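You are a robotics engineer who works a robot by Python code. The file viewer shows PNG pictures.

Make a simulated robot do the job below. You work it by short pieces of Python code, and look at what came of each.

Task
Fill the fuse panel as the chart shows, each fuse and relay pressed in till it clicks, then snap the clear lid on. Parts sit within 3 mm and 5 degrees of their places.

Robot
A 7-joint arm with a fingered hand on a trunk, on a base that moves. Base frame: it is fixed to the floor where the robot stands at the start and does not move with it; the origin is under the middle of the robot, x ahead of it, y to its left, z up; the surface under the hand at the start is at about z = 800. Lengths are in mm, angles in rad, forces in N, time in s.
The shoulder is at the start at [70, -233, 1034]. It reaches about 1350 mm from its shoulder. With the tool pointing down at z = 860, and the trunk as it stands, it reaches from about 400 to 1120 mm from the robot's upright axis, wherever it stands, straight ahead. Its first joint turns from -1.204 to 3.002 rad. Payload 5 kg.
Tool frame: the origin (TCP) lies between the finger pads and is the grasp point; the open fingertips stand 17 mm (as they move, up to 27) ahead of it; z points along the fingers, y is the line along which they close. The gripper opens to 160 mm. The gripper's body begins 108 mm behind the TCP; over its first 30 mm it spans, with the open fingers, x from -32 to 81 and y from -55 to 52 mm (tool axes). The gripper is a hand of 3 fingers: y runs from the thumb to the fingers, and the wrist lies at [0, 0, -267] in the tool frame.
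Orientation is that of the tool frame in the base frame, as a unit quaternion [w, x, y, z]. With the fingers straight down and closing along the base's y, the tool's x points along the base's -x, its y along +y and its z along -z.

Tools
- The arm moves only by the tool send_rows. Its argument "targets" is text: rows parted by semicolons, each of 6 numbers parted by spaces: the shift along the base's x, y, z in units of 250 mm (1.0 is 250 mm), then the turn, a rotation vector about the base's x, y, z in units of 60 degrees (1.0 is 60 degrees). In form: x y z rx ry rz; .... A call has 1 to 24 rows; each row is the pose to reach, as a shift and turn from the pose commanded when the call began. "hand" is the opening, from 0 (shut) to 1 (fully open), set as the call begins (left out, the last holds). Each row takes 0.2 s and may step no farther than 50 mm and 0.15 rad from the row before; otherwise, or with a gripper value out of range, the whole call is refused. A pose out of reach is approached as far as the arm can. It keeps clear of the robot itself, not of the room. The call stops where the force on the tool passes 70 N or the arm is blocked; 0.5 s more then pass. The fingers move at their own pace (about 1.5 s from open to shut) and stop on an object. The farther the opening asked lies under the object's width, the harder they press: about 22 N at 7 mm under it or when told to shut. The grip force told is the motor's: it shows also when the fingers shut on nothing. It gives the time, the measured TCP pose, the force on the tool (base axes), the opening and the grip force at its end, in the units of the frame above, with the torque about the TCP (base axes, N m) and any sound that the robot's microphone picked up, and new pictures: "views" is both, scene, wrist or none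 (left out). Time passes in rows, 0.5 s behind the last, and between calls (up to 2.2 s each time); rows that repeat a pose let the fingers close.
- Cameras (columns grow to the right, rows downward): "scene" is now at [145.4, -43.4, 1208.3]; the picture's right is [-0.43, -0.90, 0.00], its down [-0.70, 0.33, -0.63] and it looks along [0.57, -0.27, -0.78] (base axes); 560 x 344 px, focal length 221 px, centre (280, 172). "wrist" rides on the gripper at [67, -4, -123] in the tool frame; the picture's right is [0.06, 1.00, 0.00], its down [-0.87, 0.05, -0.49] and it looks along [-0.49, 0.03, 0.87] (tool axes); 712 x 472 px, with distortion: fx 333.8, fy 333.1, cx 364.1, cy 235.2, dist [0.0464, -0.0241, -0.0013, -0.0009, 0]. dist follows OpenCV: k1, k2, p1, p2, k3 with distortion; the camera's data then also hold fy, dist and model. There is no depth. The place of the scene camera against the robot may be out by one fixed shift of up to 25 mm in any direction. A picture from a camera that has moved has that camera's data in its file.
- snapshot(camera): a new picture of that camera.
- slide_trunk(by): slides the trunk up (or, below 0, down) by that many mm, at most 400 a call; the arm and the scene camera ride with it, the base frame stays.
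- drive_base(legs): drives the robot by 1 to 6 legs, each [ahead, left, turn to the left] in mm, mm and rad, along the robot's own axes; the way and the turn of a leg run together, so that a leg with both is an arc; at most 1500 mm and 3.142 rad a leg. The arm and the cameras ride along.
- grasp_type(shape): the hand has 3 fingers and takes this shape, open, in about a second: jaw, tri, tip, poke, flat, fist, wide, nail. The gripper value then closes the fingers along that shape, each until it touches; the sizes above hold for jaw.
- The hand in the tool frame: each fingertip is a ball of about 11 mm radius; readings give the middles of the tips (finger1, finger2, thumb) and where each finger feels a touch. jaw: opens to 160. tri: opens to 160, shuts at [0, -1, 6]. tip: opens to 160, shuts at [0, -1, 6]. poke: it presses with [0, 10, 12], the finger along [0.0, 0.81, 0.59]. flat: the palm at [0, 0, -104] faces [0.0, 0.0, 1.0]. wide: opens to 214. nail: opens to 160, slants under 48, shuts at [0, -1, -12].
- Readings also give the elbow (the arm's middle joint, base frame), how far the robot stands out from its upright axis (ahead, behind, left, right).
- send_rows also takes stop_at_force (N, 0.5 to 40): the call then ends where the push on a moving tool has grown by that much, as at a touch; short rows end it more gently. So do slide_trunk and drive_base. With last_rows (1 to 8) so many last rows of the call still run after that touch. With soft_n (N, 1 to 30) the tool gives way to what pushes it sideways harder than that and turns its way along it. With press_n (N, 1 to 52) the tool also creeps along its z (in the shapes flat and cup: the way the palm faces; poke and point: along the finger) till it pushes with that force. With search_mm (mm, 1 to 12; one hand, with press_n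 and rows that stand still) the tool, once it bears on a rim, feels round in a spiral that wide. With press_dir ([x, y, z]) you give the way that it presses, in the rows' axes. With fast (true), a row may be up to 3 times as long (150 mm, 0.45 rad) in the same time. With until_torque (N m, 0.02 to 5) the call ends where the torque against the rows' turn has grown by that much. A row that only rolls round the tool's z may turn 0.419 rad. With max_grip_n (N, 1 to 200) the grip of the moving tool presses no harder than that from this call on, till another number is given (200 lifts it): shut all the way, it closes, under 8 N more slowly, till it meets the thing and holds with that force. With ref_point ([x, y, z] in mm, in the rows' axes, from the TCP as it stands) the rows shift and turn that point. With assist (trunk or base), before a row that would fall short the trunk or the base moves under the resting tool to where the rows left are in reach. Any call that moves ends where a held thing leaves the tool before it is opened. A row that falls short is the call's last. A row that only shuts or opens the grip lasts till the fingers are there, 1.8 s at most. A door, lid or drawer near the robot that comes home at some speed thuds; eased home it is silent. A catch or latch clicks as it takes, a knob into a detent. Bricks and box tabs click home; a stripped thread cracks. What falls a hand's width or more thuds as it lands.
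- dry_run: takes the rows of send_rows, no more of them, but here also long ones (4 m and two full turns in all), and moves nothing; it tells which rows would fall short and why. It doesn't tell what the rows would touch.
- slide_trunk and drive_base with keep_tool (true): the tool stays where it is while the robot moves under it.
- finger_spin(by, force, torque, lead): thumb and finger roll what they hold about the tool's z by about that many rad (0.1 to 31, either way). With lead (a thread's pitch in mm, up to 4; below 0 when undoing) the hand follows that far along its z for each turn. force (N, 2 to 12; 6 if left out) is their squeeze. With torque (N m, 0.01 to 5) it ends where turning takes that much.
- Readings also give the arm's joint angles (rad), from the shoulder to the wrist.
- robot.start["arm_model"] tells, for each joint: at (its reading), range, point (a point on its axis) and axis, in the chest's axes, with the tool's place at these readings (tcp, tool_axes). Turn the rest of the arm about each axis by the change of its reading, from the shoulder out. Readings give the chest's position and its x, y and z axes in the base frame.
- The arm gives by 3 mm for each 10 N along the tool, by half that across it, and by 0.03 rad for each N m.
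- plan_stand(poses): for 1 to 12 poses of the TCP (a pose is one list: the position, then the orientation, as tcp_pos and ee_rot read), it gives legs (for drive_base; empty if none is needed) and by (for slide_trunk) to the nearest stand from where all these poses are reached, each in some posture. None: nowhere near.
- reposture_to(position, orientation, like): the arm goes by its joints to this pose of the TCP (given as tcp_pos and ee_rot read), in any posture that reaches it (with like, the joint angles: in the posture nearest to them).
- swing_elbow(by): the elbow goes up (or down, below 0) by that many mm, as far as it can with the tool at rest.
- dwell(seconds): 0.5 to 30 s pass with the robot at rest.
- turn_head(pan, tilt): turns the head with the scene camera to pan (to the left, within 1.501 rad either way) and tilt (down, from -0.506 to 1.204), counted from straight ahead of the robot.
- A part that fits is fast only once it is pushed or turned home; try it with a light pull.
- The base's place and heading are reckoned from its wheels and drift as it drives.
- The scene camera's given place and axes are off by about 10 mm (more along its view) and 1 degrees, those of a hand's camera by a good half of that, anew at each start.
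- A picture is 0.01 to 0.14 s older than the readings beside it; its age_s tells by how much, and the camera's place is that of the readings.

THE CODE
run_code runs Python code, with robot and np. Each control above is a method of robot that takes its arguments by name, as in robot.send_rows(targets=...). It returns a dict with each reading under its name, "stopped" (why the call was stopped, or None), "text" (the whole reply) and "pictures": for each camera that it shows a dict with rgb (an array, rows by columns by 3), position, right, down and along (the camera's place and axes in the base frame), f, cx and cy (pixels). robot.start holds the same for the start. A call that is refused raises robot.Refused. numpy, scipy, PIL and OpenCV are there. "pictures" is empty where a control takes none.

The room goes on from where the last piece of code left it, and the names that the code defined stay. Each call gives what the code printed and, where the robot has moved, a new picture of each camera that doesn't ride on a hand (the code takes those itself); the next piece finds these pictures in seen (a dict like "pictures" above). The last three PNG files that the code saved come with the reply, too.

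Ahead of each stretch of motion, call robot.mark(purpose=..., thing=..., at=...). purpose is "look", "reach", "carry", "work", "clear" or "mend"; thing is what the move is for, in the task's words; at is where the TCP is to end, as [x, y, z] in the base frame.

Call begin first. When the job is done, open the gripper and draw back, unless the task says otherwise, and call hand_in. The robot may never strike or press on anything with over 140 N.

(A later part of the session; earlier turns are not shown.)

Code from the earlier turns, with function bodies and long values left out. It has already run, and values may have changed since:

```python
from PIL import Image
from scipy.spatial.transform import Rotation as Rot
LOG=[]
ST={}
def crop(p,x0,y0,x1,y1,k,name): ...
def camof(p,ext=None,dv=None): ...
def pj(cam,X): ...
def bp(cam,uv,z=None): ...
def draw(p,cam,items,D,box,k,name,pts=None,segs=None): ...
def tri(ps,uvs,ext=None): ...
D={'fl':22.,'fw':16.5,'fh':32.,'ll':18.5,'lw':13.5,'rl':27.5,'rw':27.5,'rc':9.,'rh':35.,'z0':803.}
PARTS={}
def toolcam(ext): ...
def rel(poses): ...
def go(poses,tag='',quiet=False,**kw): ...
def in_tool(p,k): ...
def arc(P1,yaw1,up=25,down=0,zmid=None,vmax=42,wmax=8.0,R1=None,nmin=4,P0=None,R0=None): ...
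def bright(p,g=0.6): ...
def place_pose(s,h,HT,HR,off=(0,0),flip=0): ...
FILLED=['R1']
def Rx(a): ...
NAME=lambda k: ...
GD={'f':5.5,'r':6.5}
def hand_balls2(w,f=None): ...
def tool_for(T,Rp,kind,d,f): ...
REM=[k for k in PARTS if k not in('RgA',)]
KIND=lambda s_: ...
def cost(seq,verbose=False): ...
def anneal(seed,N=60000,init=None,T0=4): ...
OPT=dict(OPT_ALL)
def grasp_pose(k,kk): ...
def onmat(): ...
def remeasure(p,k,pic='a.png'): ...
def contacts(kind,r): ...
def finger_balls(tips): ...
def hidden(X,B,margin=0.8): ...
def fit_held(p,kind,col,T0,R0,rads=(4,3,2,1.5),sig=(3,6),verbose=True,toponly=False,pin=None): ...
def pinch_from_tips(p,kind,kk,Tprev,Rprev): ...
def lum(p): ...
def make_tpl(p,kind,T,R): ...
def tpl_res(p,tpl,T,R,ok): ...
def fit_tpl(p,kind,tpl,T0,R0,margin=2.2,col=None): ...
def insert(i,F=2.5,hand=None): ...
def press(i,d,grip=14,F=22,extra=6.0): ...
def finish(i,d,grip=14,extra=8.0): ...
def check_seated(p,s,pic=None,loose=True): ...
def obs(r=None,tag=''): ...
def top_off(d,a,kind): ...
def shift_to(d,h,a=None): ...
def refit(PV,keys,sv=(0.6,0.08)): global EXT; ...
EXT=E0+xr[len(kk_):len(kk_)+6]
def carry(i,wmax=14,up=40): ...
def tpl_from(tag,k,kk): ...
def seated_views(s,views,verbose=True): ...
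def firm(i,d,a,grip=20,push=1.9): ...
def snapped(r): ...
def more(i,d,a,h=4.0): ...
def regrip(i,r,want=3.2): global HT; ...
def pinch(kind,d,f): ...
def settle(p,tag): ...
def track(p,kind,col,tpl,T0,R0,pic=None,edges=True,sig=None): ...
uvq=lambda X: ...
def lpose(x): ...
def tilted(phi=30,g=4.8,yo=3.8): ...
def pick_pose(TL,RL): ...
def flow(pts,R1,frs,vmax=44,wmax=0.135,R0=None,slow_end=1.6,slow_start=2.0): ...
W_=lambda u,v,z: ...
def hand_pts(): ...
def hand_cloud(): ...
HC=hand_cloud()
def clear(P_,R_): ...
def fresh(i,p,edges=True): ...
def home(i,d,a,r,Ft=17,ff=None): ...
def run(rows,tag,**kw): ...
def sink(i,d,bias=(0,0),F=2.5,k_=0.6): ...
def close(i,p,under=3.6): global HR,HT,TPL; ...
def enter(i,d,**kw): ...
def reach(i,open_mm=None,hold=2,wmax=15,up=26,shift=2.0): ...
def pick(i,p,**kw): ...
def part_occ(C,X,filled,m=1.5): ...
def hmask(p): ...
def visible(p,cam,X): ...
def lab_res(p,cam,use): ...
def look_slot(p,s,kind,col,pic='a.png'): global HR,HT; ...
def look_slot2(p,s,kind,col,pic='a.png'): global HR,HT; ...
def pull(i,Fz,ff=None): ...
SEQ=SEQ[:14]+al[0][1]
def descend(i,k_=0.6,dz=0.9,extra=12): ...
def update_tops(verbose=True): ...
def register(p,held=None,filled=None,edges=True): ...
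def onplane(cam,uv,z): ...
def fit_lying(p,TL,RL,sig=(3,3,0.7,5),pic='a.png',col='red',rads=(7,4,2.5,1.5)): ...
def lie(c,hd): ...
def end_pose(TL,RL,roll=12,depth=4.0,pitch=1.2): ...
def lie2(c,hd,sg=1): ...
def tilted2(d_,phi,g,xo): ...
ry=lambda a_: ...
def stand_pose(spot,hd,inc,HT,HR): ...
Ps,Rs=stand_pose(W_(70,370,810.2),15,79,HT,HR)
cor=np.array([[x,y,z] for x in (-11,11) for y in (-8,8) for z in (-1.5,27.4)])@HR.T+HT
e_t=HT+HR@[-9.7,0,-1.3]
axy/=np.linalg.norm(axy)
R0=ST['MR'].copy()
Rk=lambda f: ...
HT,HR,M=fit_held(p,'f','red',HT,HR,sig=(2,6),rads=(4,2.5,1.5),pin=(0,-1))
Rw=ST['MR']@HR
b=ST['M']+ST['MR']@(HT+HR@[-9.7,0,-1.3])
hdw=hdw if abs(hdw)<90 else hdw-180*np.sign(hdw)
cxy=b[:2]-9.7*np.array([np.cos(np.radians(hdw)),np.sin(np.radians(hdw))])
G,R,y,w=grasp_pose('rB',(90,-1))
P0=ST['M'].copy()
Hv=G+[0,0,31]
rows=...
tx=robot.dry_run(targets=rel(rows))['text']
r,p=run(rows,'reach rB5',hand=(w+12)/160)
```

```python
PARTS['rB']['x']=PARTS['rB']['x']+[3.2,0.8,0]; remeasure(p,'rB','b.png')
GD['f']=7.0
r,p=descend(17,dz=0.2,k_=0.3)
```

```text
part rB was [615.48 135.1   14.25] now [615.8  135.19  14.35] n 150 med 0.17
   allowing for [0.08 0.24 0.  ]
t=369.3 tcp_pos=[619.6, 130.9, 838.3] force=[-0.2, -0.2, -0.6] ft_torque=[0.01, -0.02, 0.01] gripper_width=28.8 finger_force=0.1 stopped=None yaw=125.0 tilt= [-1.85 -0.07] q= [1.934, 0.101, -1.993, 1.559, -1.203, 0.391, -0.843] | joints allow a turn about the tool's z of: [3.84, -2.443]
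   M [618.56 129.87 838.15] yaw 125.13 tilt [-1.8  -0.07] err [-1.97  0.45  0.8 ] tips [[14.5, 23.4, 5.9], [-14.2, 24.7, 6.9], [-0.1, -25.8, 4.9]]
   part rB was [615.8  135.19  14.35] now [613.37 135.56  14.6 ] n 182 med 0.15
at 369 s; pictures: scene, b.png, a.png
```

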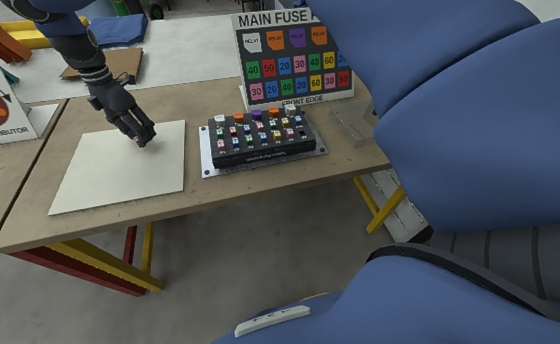

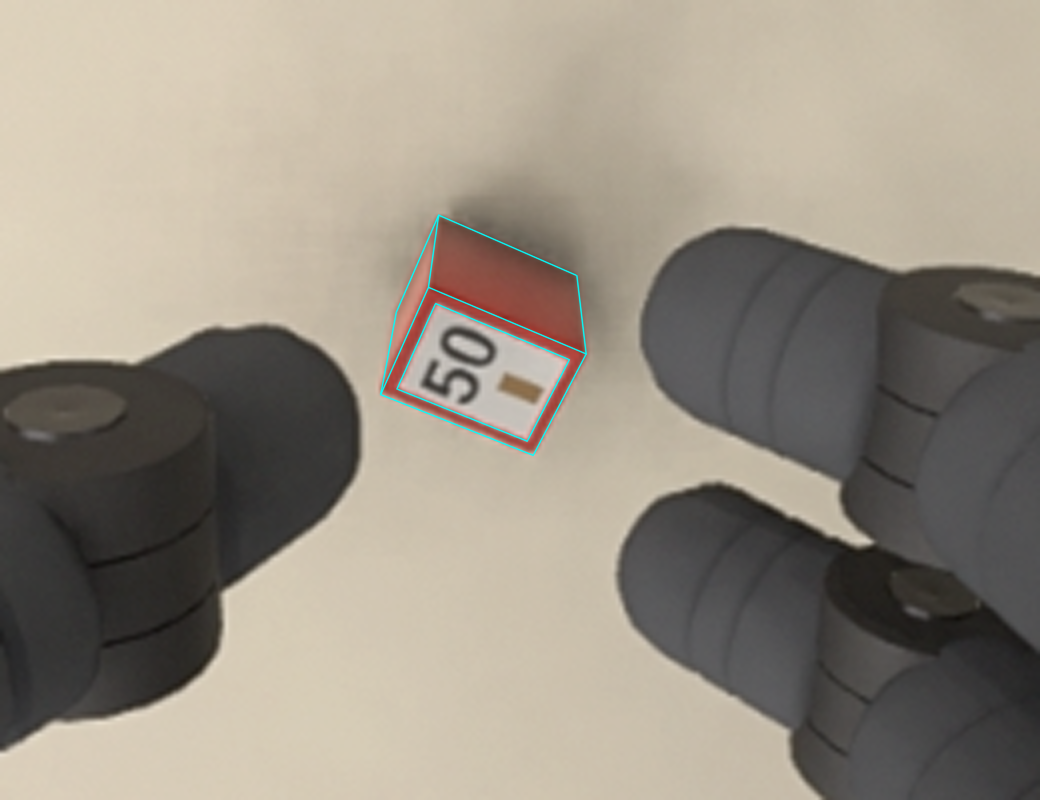

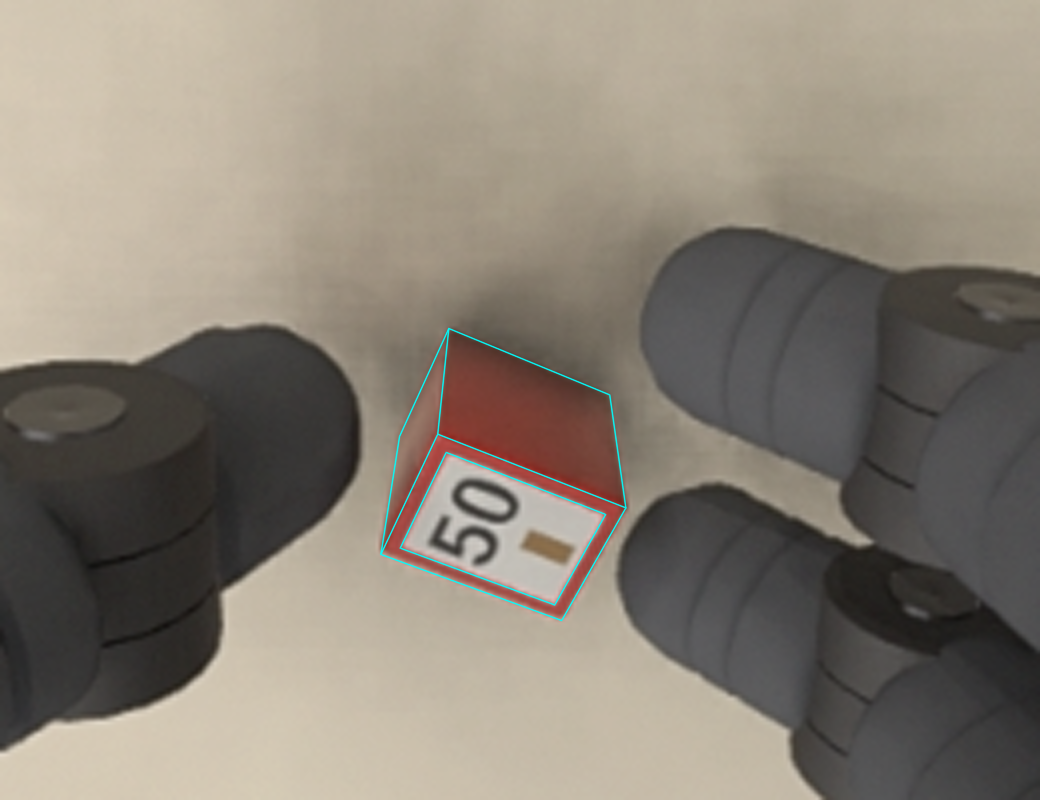

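```python
i=17; k,s_,kk=SEQ[i]; t,Rn,w=pinch('f',*kk)
Tp,Rp,_=fit_held(p,'f','red',*in_tool(p,k),sig=(0.8,0.4),rads=(2.5,1.5)); TPL=make_tpl(p,'f',Tp,Rp)
g=np.array([0,0,D['fh']-GD['f']]); e=(Tp+Rp@g)-(t+Rn@g); print('part off by',e)
assert abs(e[0])<2 and abs(e[1])<2.2 and abs(e[2])<2
r,p=go([(ST['M'].copy(),ST['MR'].copy())]*2,'grip rB5',hand=(w-5.5)/160,max_grip_n=12)
HT,HR=track(p,'f','red',TPL,Tp,Rp,'a.png'); contacts('f',r)
```

```text
held: sd [0.22 0.04 0.38 0.21 0.26 0.27] n 183 med 0.10 grip centre [-7.52  0.81  6.39] axis [-0.83  1.91] spin -69.4
part off by [-0.02  0.61  0.99]
t=370.8 tcp_pos=[619.8, 131.0, 838.6] force=[1.0, -0.8, -0.2] ft_torque=[0.0, 0.02, -0.02] gripper_width=14.7 finger_force=12.1 stopped=None yaw=125.0 tilt= [-1.85 -0.07] q= [1.934, 0.101, -1.993, 1.559, -1.203, 0.391, -0.843] | mean force: [0.23, -0.08, 0.29] / touch: [-, [-12.6, 12.9, 6.0], [-4.4, -8.5, 5.0]] / joints allow a turn about the tool's z of: [3.84, -2.443]
   M [618.69 129.94 838.45] yaw 125.13 tilt [-1.77 -0.06] err [0.13 0.06 0.29] tips [[14.8, 11.4, 3.9], [-14.9, 19.8, 7.3], [0.2, -16.9, 4.3]]
   track: ncc 0.94 rms 0.019 edges 46 med 0.12 sd [0.28 0.25 0.26] grip centre [-7.21  2.21  6.12] axis [-2.63  5.17] spin -65.3 bottom [-6.27  0.37 26.45]
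   tips in part frame (z from top) [[1.1, -23.8, -5.0], [-19.2, -0.4, -6.2], [20.5, 1.3, -7.3]] lean in world [-3.98 -0.77]
at 371 s; pictures: scene, a.png
```

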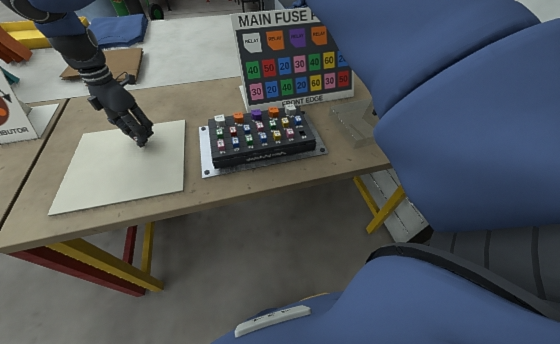

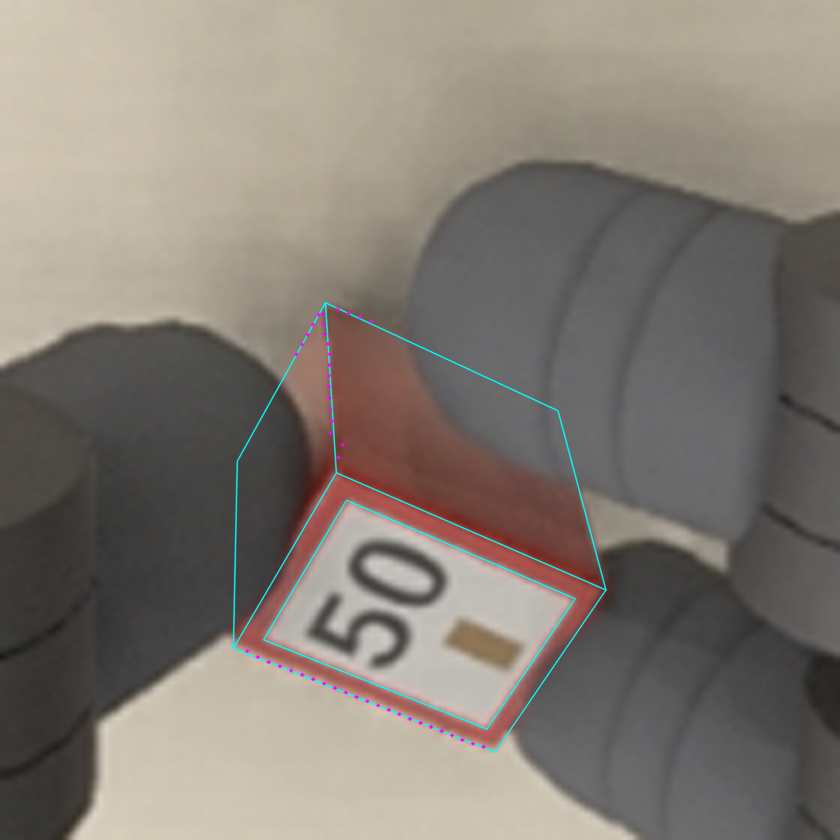

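```python
P,R=place_pose('F7',7.5,HT,HR); rows=arc(P,94,up=40,down=29,zmid=930,R1=R,wmax=8,vmax=38)
print([(uvq(P_)[:2].round(0).tolist(),round((P_+R_@HT)[2])) for P_,R_ in rows])
assert all((P_+R_@HT)[2]>884 for P_,R_ in rows if -100<uvq(P_)[1]<175)
robot.mark(purpose='carry',thing='red fuse to F7',at=(P-[0,0,17]).tolist()); REM.remove('rB')
r,p=run(rows,'carry rB5'); assert not r['stopped']
d,a=look_slot(p,'F7','f','red'); contacts('f',r); Image.fromarray(p['rgb']).save('b.png')
```

```text
[([73.0, 362.0], 829), ([73.0, 362.0], 845), ([69.0, 348.0], 866), ([61.0, 314.0], 877), ([53.0, 279.0], 883), ([45.0, 244.0], 887), ([36.0, 208.0], 890), ([28.0, 173.0], 893), ([19.0, 138.0], 895), ([11.0, 102.0], 896), ([2.0, 67.0], 897), ([-6.0, 32.0], 897), ([-14.0, -4.0], 897), ([-23.0, -39.0], 897), ([-31.0, -75.0], 896), ([-40.0, -110.0], 893), ([-43.0, -125.0], 883), ([-43.0, -125.0], 871), ([-43.0, -125.0], 860)]
carry rB5 19 rows, step 36 mm 0.04 rad
t=375.1 tcp_pos=[366.9, -300.4, 883.6] force=[-0.3, -0.2, 0.1] ft_torque=[-0.02, -0.02, -0.03] gripper_width=13.2 finger_force=7.7 stopped=None yaw=97.5 tilt= [-5.64  1.9 ] q= [2.272, 0.962, -2.244, 2.238, -1.304, 0.353, -0.639] | touch: [-, [-11.8, 11.2, 6.4], [-4.1, -9.2, 4.9]] / joints allow a turn about the tool's z of: [3.665, -2.269]
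   M [ 366.3  -300.57  883.25] yaw 97.56 tilt [-5.68  1.88] err [ 1.4   0.74 -2.37] tips [[15.0, 11.8, 4.2], [-15.0, 18.9, 7.2], [-0.1, -18.3, 4.7]]
   track: ncc 0.96 rms 0.023 edges 44 med 0.27 sd [0.3  0.31 0.29] grip centre [-6.98  1.03  6.46] axis [-2.07  3.98] spin -65.6 bottom [-6.24 -0.39 26.84]
   vs F7 d [1.74 1.08 5.01] ang [-0.07  1.54  0.27] n 1 ['F4', 'F5', 'F14', 'R5'] rms 0.044 dv [-0.01 -0.17 -0.42 -0.04  0.05 -0.05]
   tips in part frame (z from top) [[-0.5, -24.5, -4.8], [-19.6, -0.1, -6.2], [20.5, 1.7, -6.8]] lean in world [ 1.5  -0.39]
at 375 s; pictures: scene, a.png, b.png
```

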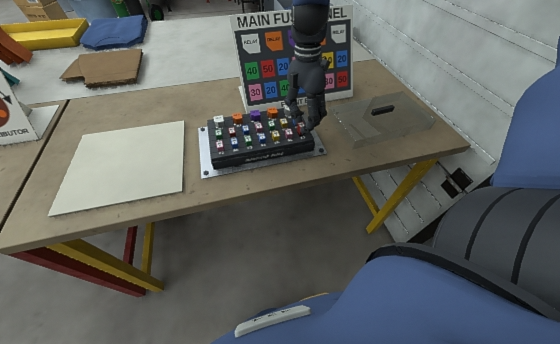

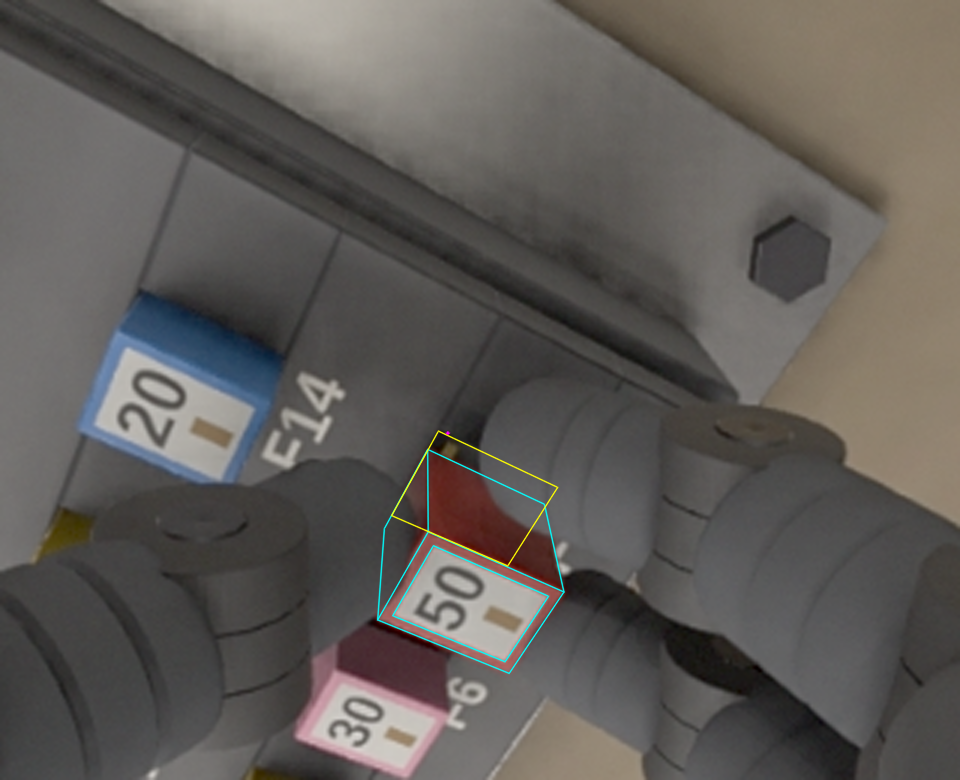

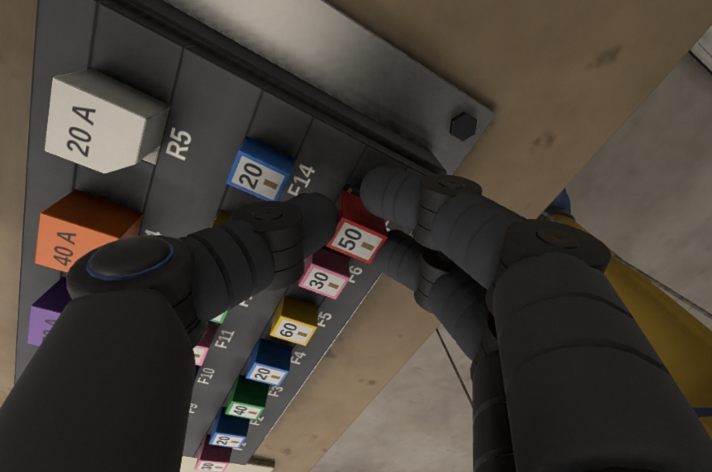

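```python
r,p,d,a=sink(17,d,k_=0.3,bias=(-0.2,-0.4))
```

```text
allowing for [ 0.42  0.22 -0.  ]
t=376.7 tcp_pos=[364.6, -301.8, 874.5] force=[0.1, 0.2, -0.3] ft_torque=[0.05, -0.02, 0.01] gripper_width=13.3 finger_force=7.7 stopped=stopped in row 4: the force on the tool changed by as much as was asked; the commanded pose now lies on the row's line, as far along as the tool got yaw=97.5 tilt= [-5.64  1.9 ] q= [2.26, 0.969, -2.246, 2.241, -1.3, 0.337, -0.637] | touch: [-, [-11.2, 11.0, 5.5], [-3.8, -9.4, 4.6]] / joints allow a turn about the tool's z of: [3.665, -2.269] / stopped in row 4: the force on the tool changed by as much as was asked; the commanded pose now lies on the row's line, as far along as the tool got
   M [ 364.31 -301.53  874.92] yaw 97.61 tilt [-5.6   2.01] err [-0.09 -0.05  1.85] tips [[15.0, 11.8, 4.2], [-15.0, 18.9, 7.2], [-0.2, -17.5, 3.7]]
   track: ncc 0.97 rms 0.024 edges 0 med 0.00 sd [0.41 0.42 0.42] grip centre [-7.12  1.04  6.6 ] axis [-0.92  4.39] spin -65.6 bottom [-6.79 -0.53 26.97]
   vs F7 d [-0.02  0.2  -3.1 ] ang [1.28 1.62 0.3 ] n 0 ['F4', 'F5', 'F6', 'F14', 'R5'] rms 0.045 dv [ 0.01  0.09 -0.68 -0.01  0.06 -0.02]
   tips in part frame (z from top) [[-0.5, -24.5, -4.1], [-19.5, -0.2, -6.1], [19.9, 1.4, -5.6]] lean in world [ 1.18 -1.7 ]
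   top off [ 0.76 -0.41]
at 377 s; pictures: scene, a.png
```

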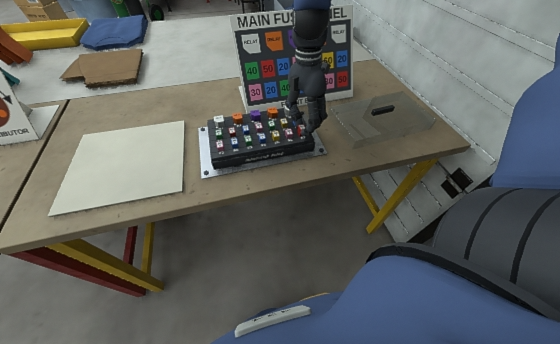

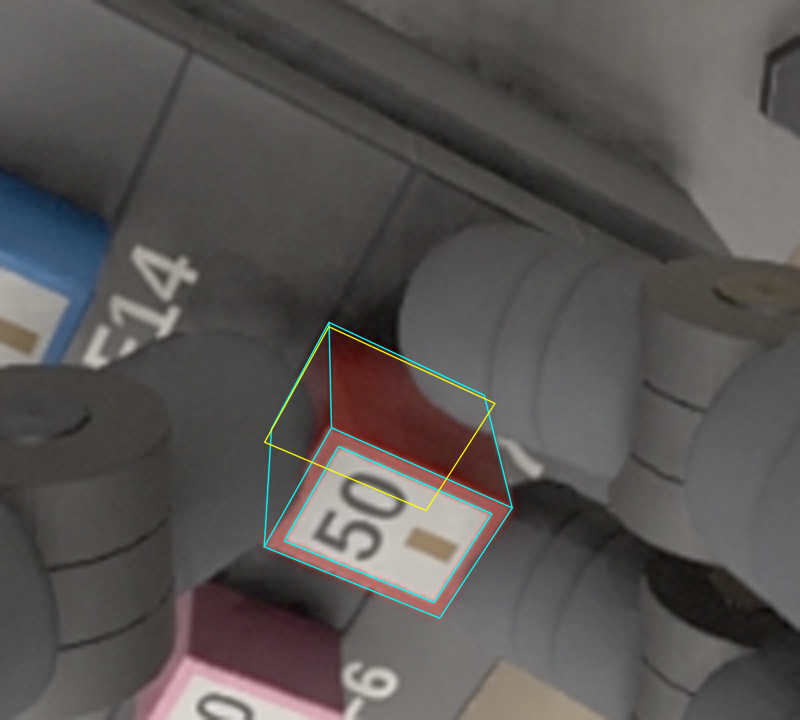

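```python
import inspect
GD['f']=3.6
print(d,a,r['force'],r['opening'] if 'opening' in r else None, r.keys())
```

```text
[-0.02  0.2  -3.1 ] [1.28 1.62 0.3 ] [0.1, 0.2, -0.3] None dict_keys(['stopped', 'text', 't', 'tcp_pos', 'ee_rot', 'force', 'ft_torque', 'gripper_width', 'finger_force', 'shape', 'fingertips', 'touch', 'joint angles', 'elbow', "joints allow a turn about the tool's z of", 'trunk travel left (down, up)', 'robot x, y, heading', 'stands out', 'chest position', 'chest axes', 'head pan, tilt', 'stopped in row 4', 'pictures'])
at 377 s; pictures: none, as the robot has not moved
```

```python
k,s_,kk=SEQ[17]
robot.mark(purpose='work',thing='%s in %s (press in)'%(NAME(k),s_),at=(ST['M']-[0,0,4]).tolist())
r,p,d,a=firm(17,d,a)
print(r['text'][:900])
```

```text
t=377.9 tcp_pos=[366.3, -300.4, 872.6] force=[2.1, -0.5, 7.4] ft_torque=[0.08, -0.03, -0.05] gripper_width=11.2 finger_force=20.3 stopped=None yaw=97.6 tilt= [-5.73  1.97] q= [2.251, 0.969, -2.246, 2.239, -1.297, 0.33, -0.639] | touch: [-, [-12.3, 13.8, 5.5], [-4.1, -8.7, 4.7]] / joints allow a turn about the tool's z of: [3.665, -2.269]
   M [ 365.57 -301.23  871.9 ] yaw 97.57 tilt [-5.67  2.05] err [0.18 0.06 1.53] tips [[15.1, 3.2, 1.6], [-15.0, 18.9, 7.2], [-0.3, -16.0, 3.8]]
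   track: ncc 0.96 rms 0.019 edges 0 med 0.00 sd [0.4  0.42 0.42] grip centre [-7.24  2.61  2.26] axis [-0.88  5.2 ] spin -64.9 bottom [-6.87  0.44 25.99]
   vs F7 d [-0.32  0.13 -5.96] ang [ 1.62  0.94 -0.41] n 0 ['F4', 'F5', 'F6', 'R5'] rms 0.043 dv [ 0.66 -0.31  0.11  0.05  0.05 -0.03]
   tips in part frame (z from top) [[9.0, -20.5, -3.2], [-18.4, 0.0, -6.9], [19.6, 1.5, -6.9]] lean in world [ 0.42 -1.82]
   top off [ 0.13 -0.64]
t: 377.9
tcp_pos: [366.3, -300.4, 872.6]
ee_rot: [0.02, 0.751, -0.658, -0.049]
force: [2.1, -0.5, 7.4]
ft_torque: [0.08, -0.03, -0.05]
gripper_width: 11.2
finger_force: 20.3
shape: tip
fingertips: [[15.1, 3.2, 1.6], [-15.0, 18.9, 7.2], [-0.3, -16.0, 3.8]]
touch: [-, [-12.3, 13.8, 5.5], [-4.1, -8.7, 4.7]]
joint angles: [2.251, 0.969, -2.246, 2.239, -1.297, 0.33, -0.639]
elbow: [118.8, -616.1, 1344.1]
joints allow a turn about the tool's z of: [3.665, -2.269]
trunk travel left (down, up): [-537.0, 403.0]
robot x, y, heading: [-155.9, 97.3, -0.108]
stands out: [645.0, 280.0, 280.0, 780.0]
chest position: [-154.1, 90.9, 1146.8]
chest axes: [[0.9942, -0.1075, -0.0032], [0.1076, 0.9942, 0.0045], [0.0027, -0.0048, 1.0]]
head pan, tilt: [-0.445, 0.887]
at 378 s; pictures: scene, a.png
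```

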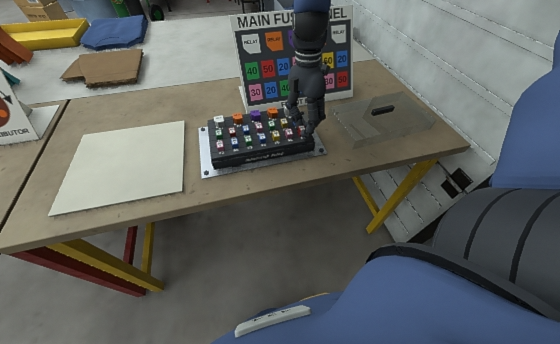

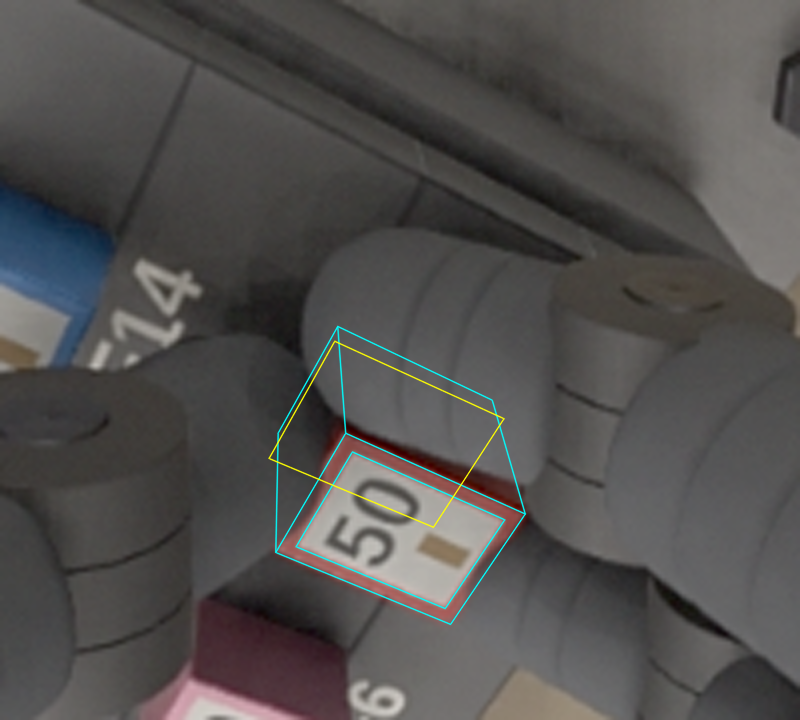

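```python
r,p,d,a=regrip(17,r,want=2.8)
```

```text
t=379.1 tcp_pos=[363.2, -301.9, 876.2] force=[-0.3, 0.1, 0.6] ft_torque=[0.0, -0.02, 0.01] gripper_width=23.7 finger_force=0.1 stopped=None yaw=97.6 tilt= [-5.64  1.9 ] q= [2.258, 0.972, -2.241, 2.244, -1.306, 0.337, -0.637] | touch: [-, -, [5.6, -35.5, 5.0]] / joints allow a turn about the tool's z of: [3.665, -2.269]
   M [ 362.94 -301.92  876.88] yaw 97.63 tilt [-5.57  1.89] err [ 0.04  0.04 -2.11] tips [[14.8, 19.8, 5.4], [-14.7, 21.9, 6.5], [0.1, -23.4, 3.4]]
   track: ncc 0.99 rms 0.026 edges 0 med 0.00 sd [0.28 0.31 0.35] grip centre [-7.34 -0.12  7.18] axis [-0.4   5.14] spin -65.2 bottom [-7.18 -2.26 30.92]
   vs F7 d [-0.38  0.13 -6.05] ang [ 1.93  1.06 -0.09] n 0 ['F4', 'F5', 'F6', 'R5'] rms 0.041 dv [ 0.37 -0.45 -0.07  0.01  0.02  0.03]
   tips in part frame (z from top) [[-8.6, -28.4, -0.2], [-22.9, -2.5, -0.9], [24.5, 3.1, -2.0]] lean in world [ 0.45 -2.15]
   dz -1.5925588796741397
t=381.5 tcp_pos=[367.0, -299.8, 876.5] force=[-1.3, 0.2, -1.2] ft_torque=[-0.02, 0.0, -0.02] gripper_width=10.4 finger_force=14.2 stopped=None yaw=97.6 tilt= [-5.63  1.74] q= [2.255, 0.965, -2.238, 2.238, -1.306, 0.339, -0.639] | touch: [-, [-11.3, 13.0, 6.2], [-4.5, -6.7, 5.4]] / joints allow a turn about the tool's z of: [3.665, -2.269]
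   M [ 365.95 -300.95  876.96] yaw 97.68 tilt [-5.77  1.86] err [-0.07  0.48  1.84] tips [[14.9, 4.2, 4.1], [-15.3, 21.0, 5.9], [0.3, -15.9, 4.3]]
   track: ncc 0.96 rms 0.020 edges 0 med 0.00 sd [0.44 0.48 0.44] grip centre [-7.15  2.86  6.31] axis [-1.63  3.97] spin -64.8 bottom [-6.47  1.2  30.08]
   vs F7 d [-0.04  0.06 -5.11] ang [ 0.25  1.8  -0.41] n 0 ['F4', 'F5', 'F6', 'F14', 'R5'] rms 0.043 dv [-0.29 -0.67  0.08 -0.    0.03  0.01]
   tips in part frame (z from top) [[8.3, -20.5, -1.9], [-19.8, -0.3, -1.7], [20.2, 1.2, -3.1]] lean in world [ 1.65 -0.78]
   top off [ 0.82 -0.06]
at 382 s; pictures: scene, a.png
```

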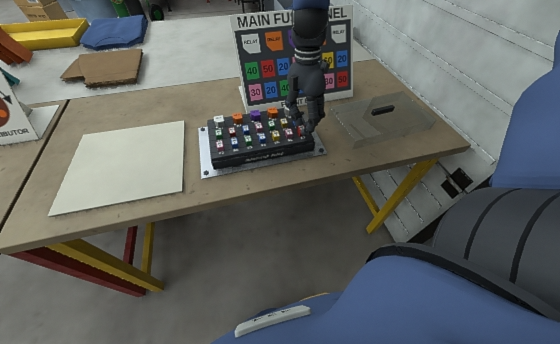

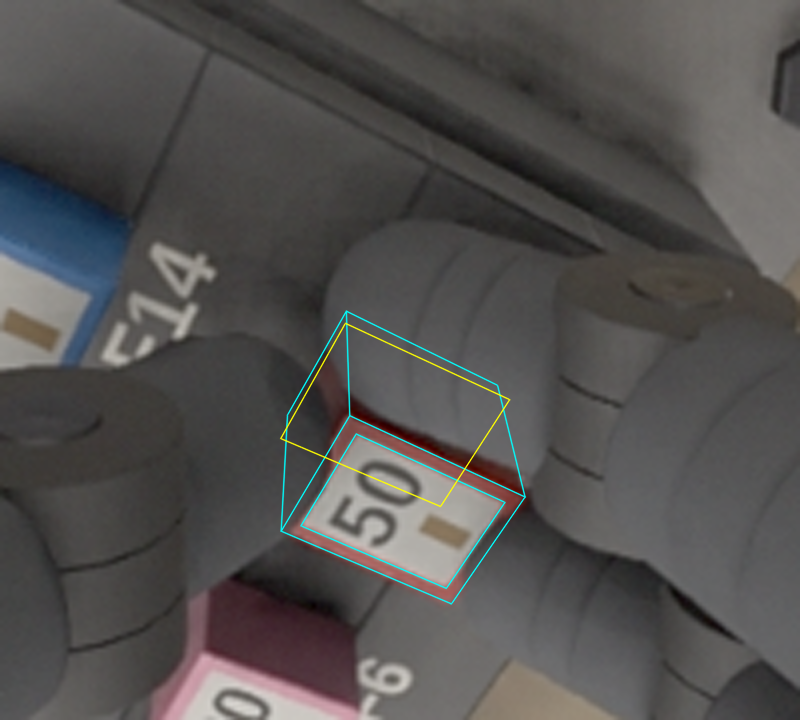

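```python
robot.mark(purpose='work',thing='%s in %s (press till it clicks)'%(NAME(k),s_),at=(ST['M']-[0,0,5]).tolist())
r,p,d,a=home(17,d,a,r,ff=0.7)
print(r.get('heard'))
```

```text
t=382.6 tcp_pos=[367.6, -299.2, 869.1] force=[1.0, -1.0, 12.2] ft_torque=[0.01, -0.04, -0.01] gripper_width=10.8 finger_force=19.9 stopped=None yaw=97.7 tilt= [-5.48  1.9 ] q= [2.238, 0.967, -2.238, 2.234, -1.297, 0.321, -0.639] | touch: [-, [-12.9, 14.6, 4.6], [0.0, -7.9, 7.6]] / joints allow a turn about the tool's z of: [3.665, -2.269] / heard: snap
   M [ 367.23 -299.94  869.31] yaw 97.71 tilt [-5.57  1.92] err [1.19 1.41 6.59] tips [[15.0, 0.3, 1.4], [-14.6, 22.6, 6.1], [0.6, -13.1, 3.4]]
   track: ncc 0.93 rms 0.025 edges 0 med 0.00 sd [0.66 0.62 0.65] grip centre [-7.47  4.76  4.41] axis [-2.51  5.  ] spin -64.6 bottom [-6.43  2.68 28.14]
   vs F7 d [ -0.41   0.53 -10.84] ang [-0.01  0.32 -0.61] n 0 ['F4', 'F5', 'F6', 'R5'] rms 0.044 dv [ 0.12 -0.78  0.18  0.02  0.    0.05]
   tips in part frame (z from top) [[13.9, -18.4, -2.0], [-19.2, -1.2, -3.4], [19.6, 0.4, -4.5]] lean in world [ 0.3  -0.08]
   top off [-0.26  0.54]
snap
at 383 s; pictures: scene, a.png
```

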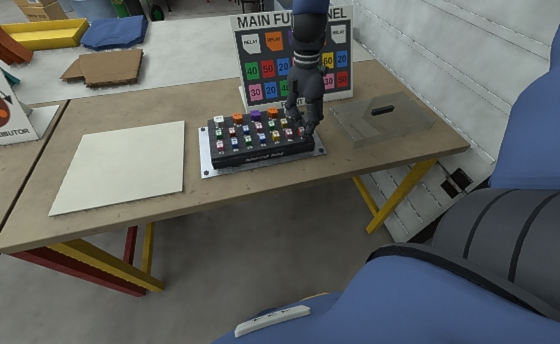

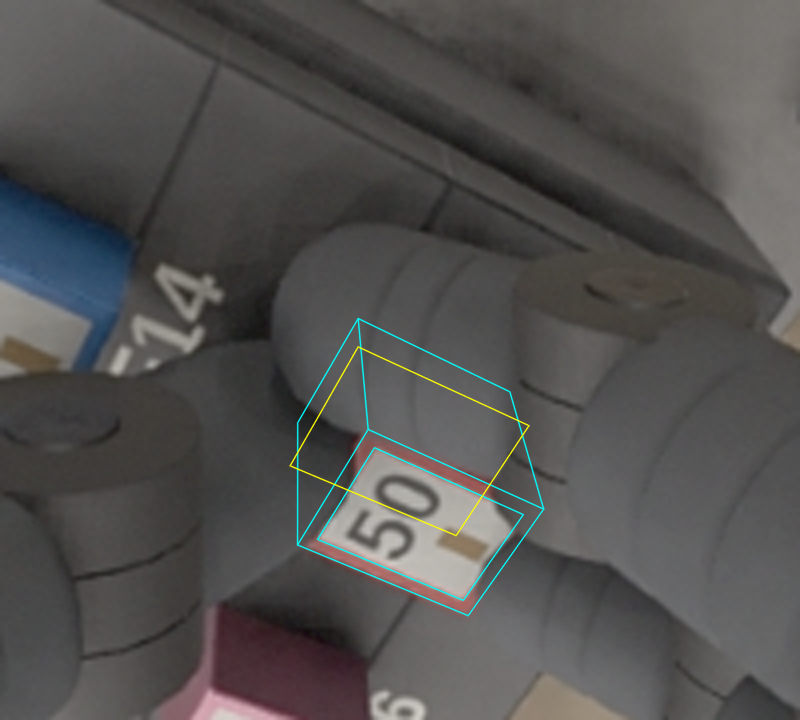

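```python
ok=pull(17,r['force'][2])
print(FILLED,len(FILLED))
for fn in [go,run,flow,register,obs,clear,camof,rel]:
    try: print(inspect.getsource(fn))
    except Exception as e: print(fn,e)
```

```text
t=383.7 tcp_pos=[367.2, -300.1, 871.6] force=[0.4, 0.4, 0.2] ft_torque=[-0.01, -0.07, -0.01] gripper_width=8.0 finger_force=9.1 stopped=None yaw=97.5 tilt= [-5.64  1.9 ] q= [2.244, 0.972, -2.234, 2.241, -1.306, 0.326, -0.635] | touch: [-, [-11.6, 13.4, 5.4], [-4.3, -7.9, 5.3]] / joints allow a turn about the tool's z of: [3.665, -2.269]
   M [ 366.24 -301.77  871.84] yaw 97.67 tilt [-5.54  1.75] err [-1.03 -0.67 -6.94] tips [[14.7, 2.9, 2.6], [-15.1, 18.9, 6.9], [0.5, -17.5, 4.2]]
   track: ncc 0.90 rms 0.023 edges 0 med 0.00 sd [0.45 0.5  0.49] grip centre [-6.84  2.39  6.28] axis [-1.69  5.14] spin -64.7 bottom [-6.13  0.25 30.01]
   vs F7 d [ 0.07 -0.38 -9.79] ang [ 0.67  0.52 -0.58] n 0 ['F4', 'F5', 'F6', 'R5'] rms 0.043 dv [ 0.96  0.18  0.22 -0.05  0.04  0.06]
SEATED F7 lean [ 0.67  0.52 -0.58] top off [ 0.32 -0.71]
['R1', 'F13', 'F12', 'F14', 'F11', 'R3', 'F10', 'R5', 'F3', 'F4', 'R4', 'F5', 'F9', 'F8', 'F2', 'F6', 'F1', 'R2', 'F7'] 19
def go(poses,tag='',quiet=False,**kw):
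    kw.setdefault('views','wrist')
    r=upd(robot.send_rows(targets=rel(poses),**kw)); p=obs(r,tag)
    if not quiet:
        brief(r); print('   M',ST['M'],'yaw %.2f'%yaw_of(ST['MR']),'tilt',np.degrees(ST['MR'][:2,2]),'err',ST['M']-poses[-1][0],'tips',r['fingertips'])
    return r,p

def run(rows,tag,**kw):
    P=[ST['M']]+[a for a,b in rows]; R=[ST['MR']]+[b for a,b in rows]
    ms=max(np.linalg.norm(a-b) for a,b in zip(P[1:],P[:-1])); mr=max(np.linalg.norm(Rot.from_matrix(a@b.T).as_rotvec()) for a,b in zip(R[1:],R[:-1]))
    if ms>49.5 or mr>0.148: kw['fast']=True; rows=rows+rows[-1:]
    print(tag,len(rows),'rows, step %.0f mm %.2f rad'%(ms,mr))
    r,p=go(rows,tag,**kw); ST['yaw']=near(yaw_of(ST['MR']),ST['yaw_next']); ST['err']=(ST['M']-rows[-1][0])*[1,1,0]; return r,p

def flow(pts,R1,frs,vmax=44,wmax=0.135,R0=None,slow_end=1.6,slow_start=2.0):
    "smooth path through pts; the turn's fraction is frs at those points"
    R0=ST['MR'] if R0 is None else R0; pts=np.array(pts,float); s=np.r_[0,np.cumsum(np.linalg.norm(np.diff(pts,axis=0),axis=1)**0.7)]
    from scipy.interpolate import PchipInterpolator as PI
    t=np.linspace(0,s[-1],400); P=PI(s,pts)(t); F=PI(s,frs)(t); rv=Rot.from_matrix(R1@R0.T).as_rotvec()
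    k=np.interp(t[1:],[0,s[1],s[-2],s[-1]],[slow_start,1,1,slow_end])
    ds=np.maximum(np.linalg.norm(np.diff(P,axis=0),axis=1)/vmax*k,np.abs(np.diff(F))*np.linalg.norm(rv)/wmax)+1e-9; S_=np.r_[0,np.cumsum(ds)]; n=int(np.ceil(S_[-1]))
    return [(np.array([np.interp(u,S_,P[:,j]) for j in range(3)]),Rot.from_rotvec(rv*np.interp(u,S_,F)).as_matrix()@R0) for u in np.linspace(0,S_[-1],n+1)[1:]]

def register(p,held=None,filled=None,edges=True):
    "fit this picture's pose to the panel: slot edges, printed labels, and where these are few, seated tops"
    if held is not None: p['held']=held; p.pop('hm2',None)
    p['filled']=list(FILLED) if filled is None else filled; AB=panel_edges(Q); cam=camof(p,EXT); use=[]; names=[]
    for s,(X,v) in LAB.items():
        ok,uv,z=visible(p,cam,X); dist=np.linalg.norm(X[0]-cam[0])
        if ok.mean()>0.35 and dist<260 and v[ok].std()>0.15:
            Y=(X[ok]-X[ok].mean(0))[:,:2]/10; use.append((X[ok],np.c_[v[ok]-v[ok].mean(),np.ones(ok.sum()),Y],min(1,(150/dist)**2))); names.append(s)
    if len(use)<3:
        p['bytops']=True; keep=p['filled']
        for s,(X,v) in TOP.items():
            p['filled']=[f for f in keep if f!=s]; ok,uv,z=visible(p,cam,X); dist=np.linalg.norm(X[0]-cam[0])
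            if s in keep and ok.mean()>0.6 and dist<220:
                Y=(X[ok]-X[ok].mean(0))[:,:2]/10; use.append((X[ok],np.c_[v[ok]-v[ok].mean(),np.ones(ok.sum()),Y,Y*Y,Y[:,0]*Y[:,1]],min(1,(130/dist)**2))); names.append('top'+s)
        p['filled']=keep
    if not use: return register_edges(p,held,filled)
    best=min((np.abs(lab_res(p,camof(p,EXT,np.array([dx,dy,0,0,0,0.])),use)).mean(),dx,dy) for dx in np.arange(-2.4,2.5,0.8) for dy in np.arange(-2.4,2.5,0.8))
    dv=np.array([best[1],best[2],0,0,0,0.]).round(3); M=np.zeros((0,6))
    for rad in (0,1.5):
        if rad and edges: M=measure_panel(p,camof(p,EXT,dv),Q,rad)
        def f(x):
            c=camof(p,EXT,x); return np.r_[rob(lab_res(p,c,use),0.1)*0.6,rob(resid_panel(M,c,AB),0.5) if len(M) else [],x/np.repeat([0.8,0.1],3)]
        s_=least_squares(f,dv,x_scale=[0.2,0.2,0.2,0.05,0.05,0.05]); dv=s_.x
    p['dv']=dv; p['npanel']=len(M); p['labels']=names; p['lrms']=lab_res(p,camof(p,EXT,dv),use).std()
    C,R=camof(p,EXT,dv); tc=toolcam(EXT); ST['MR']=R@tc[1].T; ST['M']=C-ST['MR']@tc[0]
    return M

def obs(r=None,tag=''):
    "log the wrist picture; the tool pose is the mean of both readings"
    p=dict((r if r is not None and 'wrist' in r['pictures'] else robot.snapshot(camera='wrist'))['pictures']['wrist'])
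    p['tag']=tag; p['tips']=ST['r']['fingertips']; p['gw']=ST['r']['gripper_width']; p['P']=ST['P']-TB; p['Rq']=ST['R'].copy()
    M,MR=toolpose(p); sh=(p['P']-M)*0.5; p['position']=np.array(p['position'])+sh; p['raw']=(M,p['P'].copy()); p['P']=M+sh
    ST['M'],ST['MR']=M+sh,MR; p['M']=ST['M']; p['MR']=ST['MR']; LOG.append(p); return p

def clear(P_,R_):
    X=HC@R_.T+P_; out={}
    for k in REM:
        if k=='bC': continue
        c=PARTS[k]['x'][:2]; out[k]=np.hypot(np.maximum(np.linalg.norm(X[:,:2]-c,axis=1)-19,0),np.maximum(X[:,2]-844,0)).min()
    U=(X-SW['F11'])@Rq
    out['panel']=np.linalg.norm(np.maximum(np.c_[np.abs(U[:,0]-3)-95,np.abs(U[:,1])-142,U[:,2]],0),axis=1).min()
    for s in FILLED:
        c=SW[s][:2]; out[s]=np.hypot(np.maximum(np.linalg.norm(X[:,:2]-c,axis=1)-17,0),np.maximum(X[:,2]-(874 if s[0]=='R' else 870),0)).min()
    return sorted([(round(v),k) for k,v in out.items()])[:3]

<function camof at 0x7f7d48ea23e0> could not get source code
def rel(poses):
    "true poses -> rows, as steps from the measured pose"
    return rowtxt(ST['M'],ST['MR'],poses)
at 384 s; pictures: scene
```

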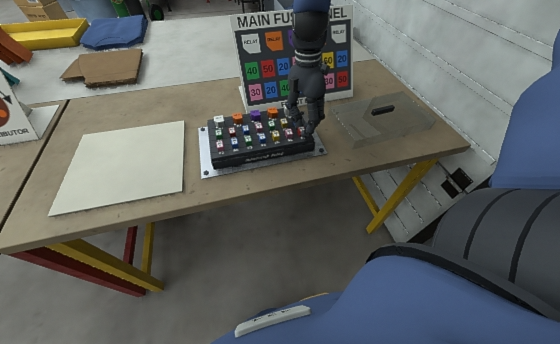

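```python
from PIL import Image
import cv2
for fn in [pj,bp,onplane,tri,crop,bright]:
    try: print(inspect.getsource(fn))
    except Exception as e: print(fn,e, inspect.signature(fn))
G=np.array([400,-570,830.])
c=[]
for i,p_ in enumerate(LOG):
    cam=camof(p_,EXT,p_.get('dv'))
    X=(G-cam[0])@cam[1] if True else None
    try:
        out=pj(cam,G[None])
    except Exception as e:
        print(e); break
    uv=np.array(out[0]).ravel()[:2] if isinstance(out,tuple) else np.array(out).ravel()[:2]
    if X[2]>30 and -60<uv[0]<770 and -60<uv[1]<530: c.append((i,p_['tag'],np.round(uv),np.round(cam[0]),round(X[2])))
for x in c: print(x)
sc=seen['scene']; im=Image.fromarray(sc['rgb']).crop((290,70,480,170)).resize((1140,600),Image.BICUBIC); im.save('a.png')
Image.fromarray(LOG[-1]['rgb']).save('b.png')
```

```text
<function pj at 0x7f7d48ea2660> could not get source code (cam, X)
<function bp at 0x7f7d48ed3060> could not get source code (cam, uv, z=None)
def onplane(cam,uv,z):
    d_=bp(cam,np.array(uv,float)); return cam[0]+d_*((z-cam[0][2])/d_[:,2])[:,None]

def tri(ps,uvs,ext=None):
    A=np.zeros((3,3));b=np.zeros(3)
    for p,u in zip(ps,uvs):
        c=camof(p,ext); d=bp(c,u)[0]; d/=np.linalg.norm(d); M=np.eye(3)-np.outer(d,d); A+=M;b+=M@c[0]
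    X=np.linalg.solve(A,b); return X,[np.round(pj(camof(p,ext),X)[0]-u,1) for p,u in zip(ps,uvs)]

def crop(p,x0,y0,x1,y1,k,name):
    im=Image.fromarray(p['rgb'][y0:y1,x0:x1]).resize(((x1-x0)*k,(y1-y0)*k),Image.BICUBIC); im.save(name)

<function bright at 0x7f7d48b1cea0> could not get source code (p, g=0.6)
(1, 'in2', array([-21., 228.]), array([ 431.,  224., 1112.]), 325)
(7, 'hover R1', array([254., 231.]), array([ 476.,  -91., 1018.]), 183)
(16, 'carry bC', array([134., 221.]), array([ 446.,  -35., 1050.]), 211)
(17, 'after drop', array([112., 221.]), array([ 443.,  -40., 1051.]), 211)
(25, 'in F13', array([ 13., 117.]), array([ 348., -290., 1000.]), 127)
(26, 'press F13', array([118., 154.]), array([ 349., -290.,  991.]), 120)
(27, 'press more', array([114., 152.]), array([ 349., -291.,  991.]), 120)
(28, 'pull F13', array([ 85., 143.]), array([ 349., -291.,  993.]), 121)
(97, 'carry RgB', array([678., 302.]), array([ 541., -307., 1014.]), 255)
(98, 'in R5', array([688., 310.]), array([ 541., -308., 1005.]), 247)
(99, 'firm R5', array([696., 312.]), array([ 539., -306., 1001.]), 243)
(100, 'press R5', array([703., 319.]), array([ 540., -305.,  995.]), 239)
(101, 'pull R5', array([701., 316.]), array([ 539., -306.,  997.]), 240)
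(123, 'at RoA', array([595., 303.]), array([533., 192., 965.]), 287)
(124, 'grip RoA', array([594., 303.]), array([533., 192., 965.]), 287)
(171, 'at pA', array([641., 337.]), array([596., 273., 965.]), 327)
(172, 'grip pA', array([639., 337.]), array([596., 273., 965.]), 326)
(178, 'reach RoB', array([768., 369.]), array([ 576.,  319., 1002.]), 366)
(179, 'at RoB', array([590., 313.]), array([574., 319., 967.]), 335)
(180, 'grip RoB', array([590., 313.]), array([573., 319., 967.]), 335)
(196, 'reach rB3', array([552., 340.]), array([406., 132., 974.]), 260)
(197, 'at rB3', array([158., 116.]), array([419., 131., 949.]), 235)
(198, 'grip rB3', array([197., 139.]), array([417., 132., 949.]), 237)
at 384 s; pictures: a.png, b.png
```

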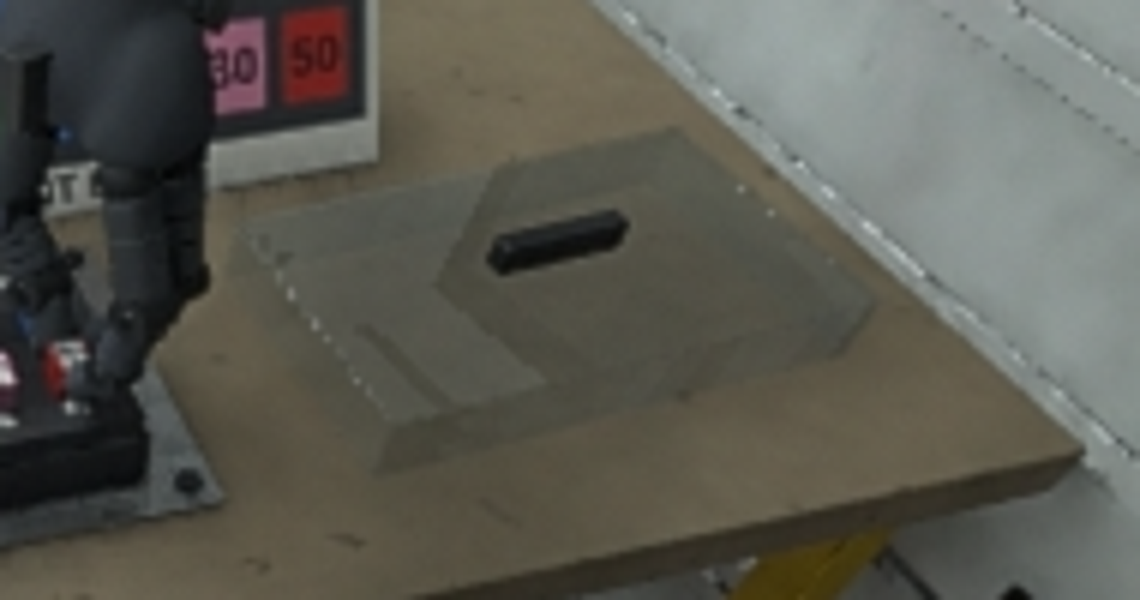

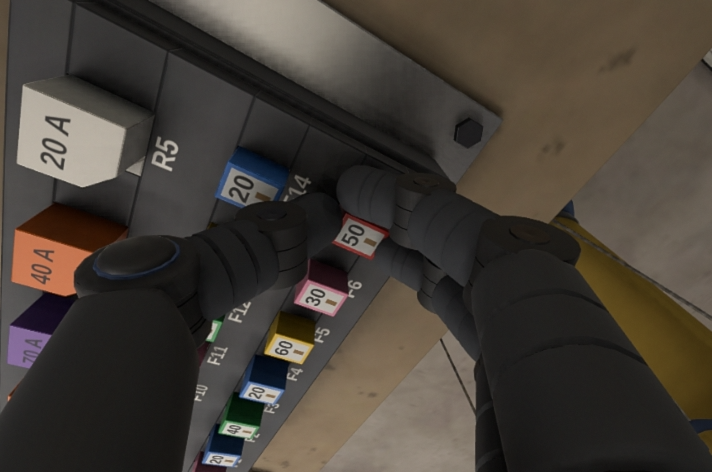

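```python
def pan(ids,name,g=1.0):
    ims=[LOG[i]['rgb'] for i in ids]
    rows=[np.hstack(ims[j:j+2]) for j in range(0,len(ims),2)]
    Image.fromarray(np.vstack(rows)).save(name)
pan([7,16,26,97],'a.png'); pan([1,17,28,101],'b.png')
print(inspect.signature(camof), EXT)
```

```text
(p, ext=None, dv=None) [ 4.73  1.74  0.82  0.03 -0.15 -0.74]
at 384 s; pictures: a.png, b.png
```

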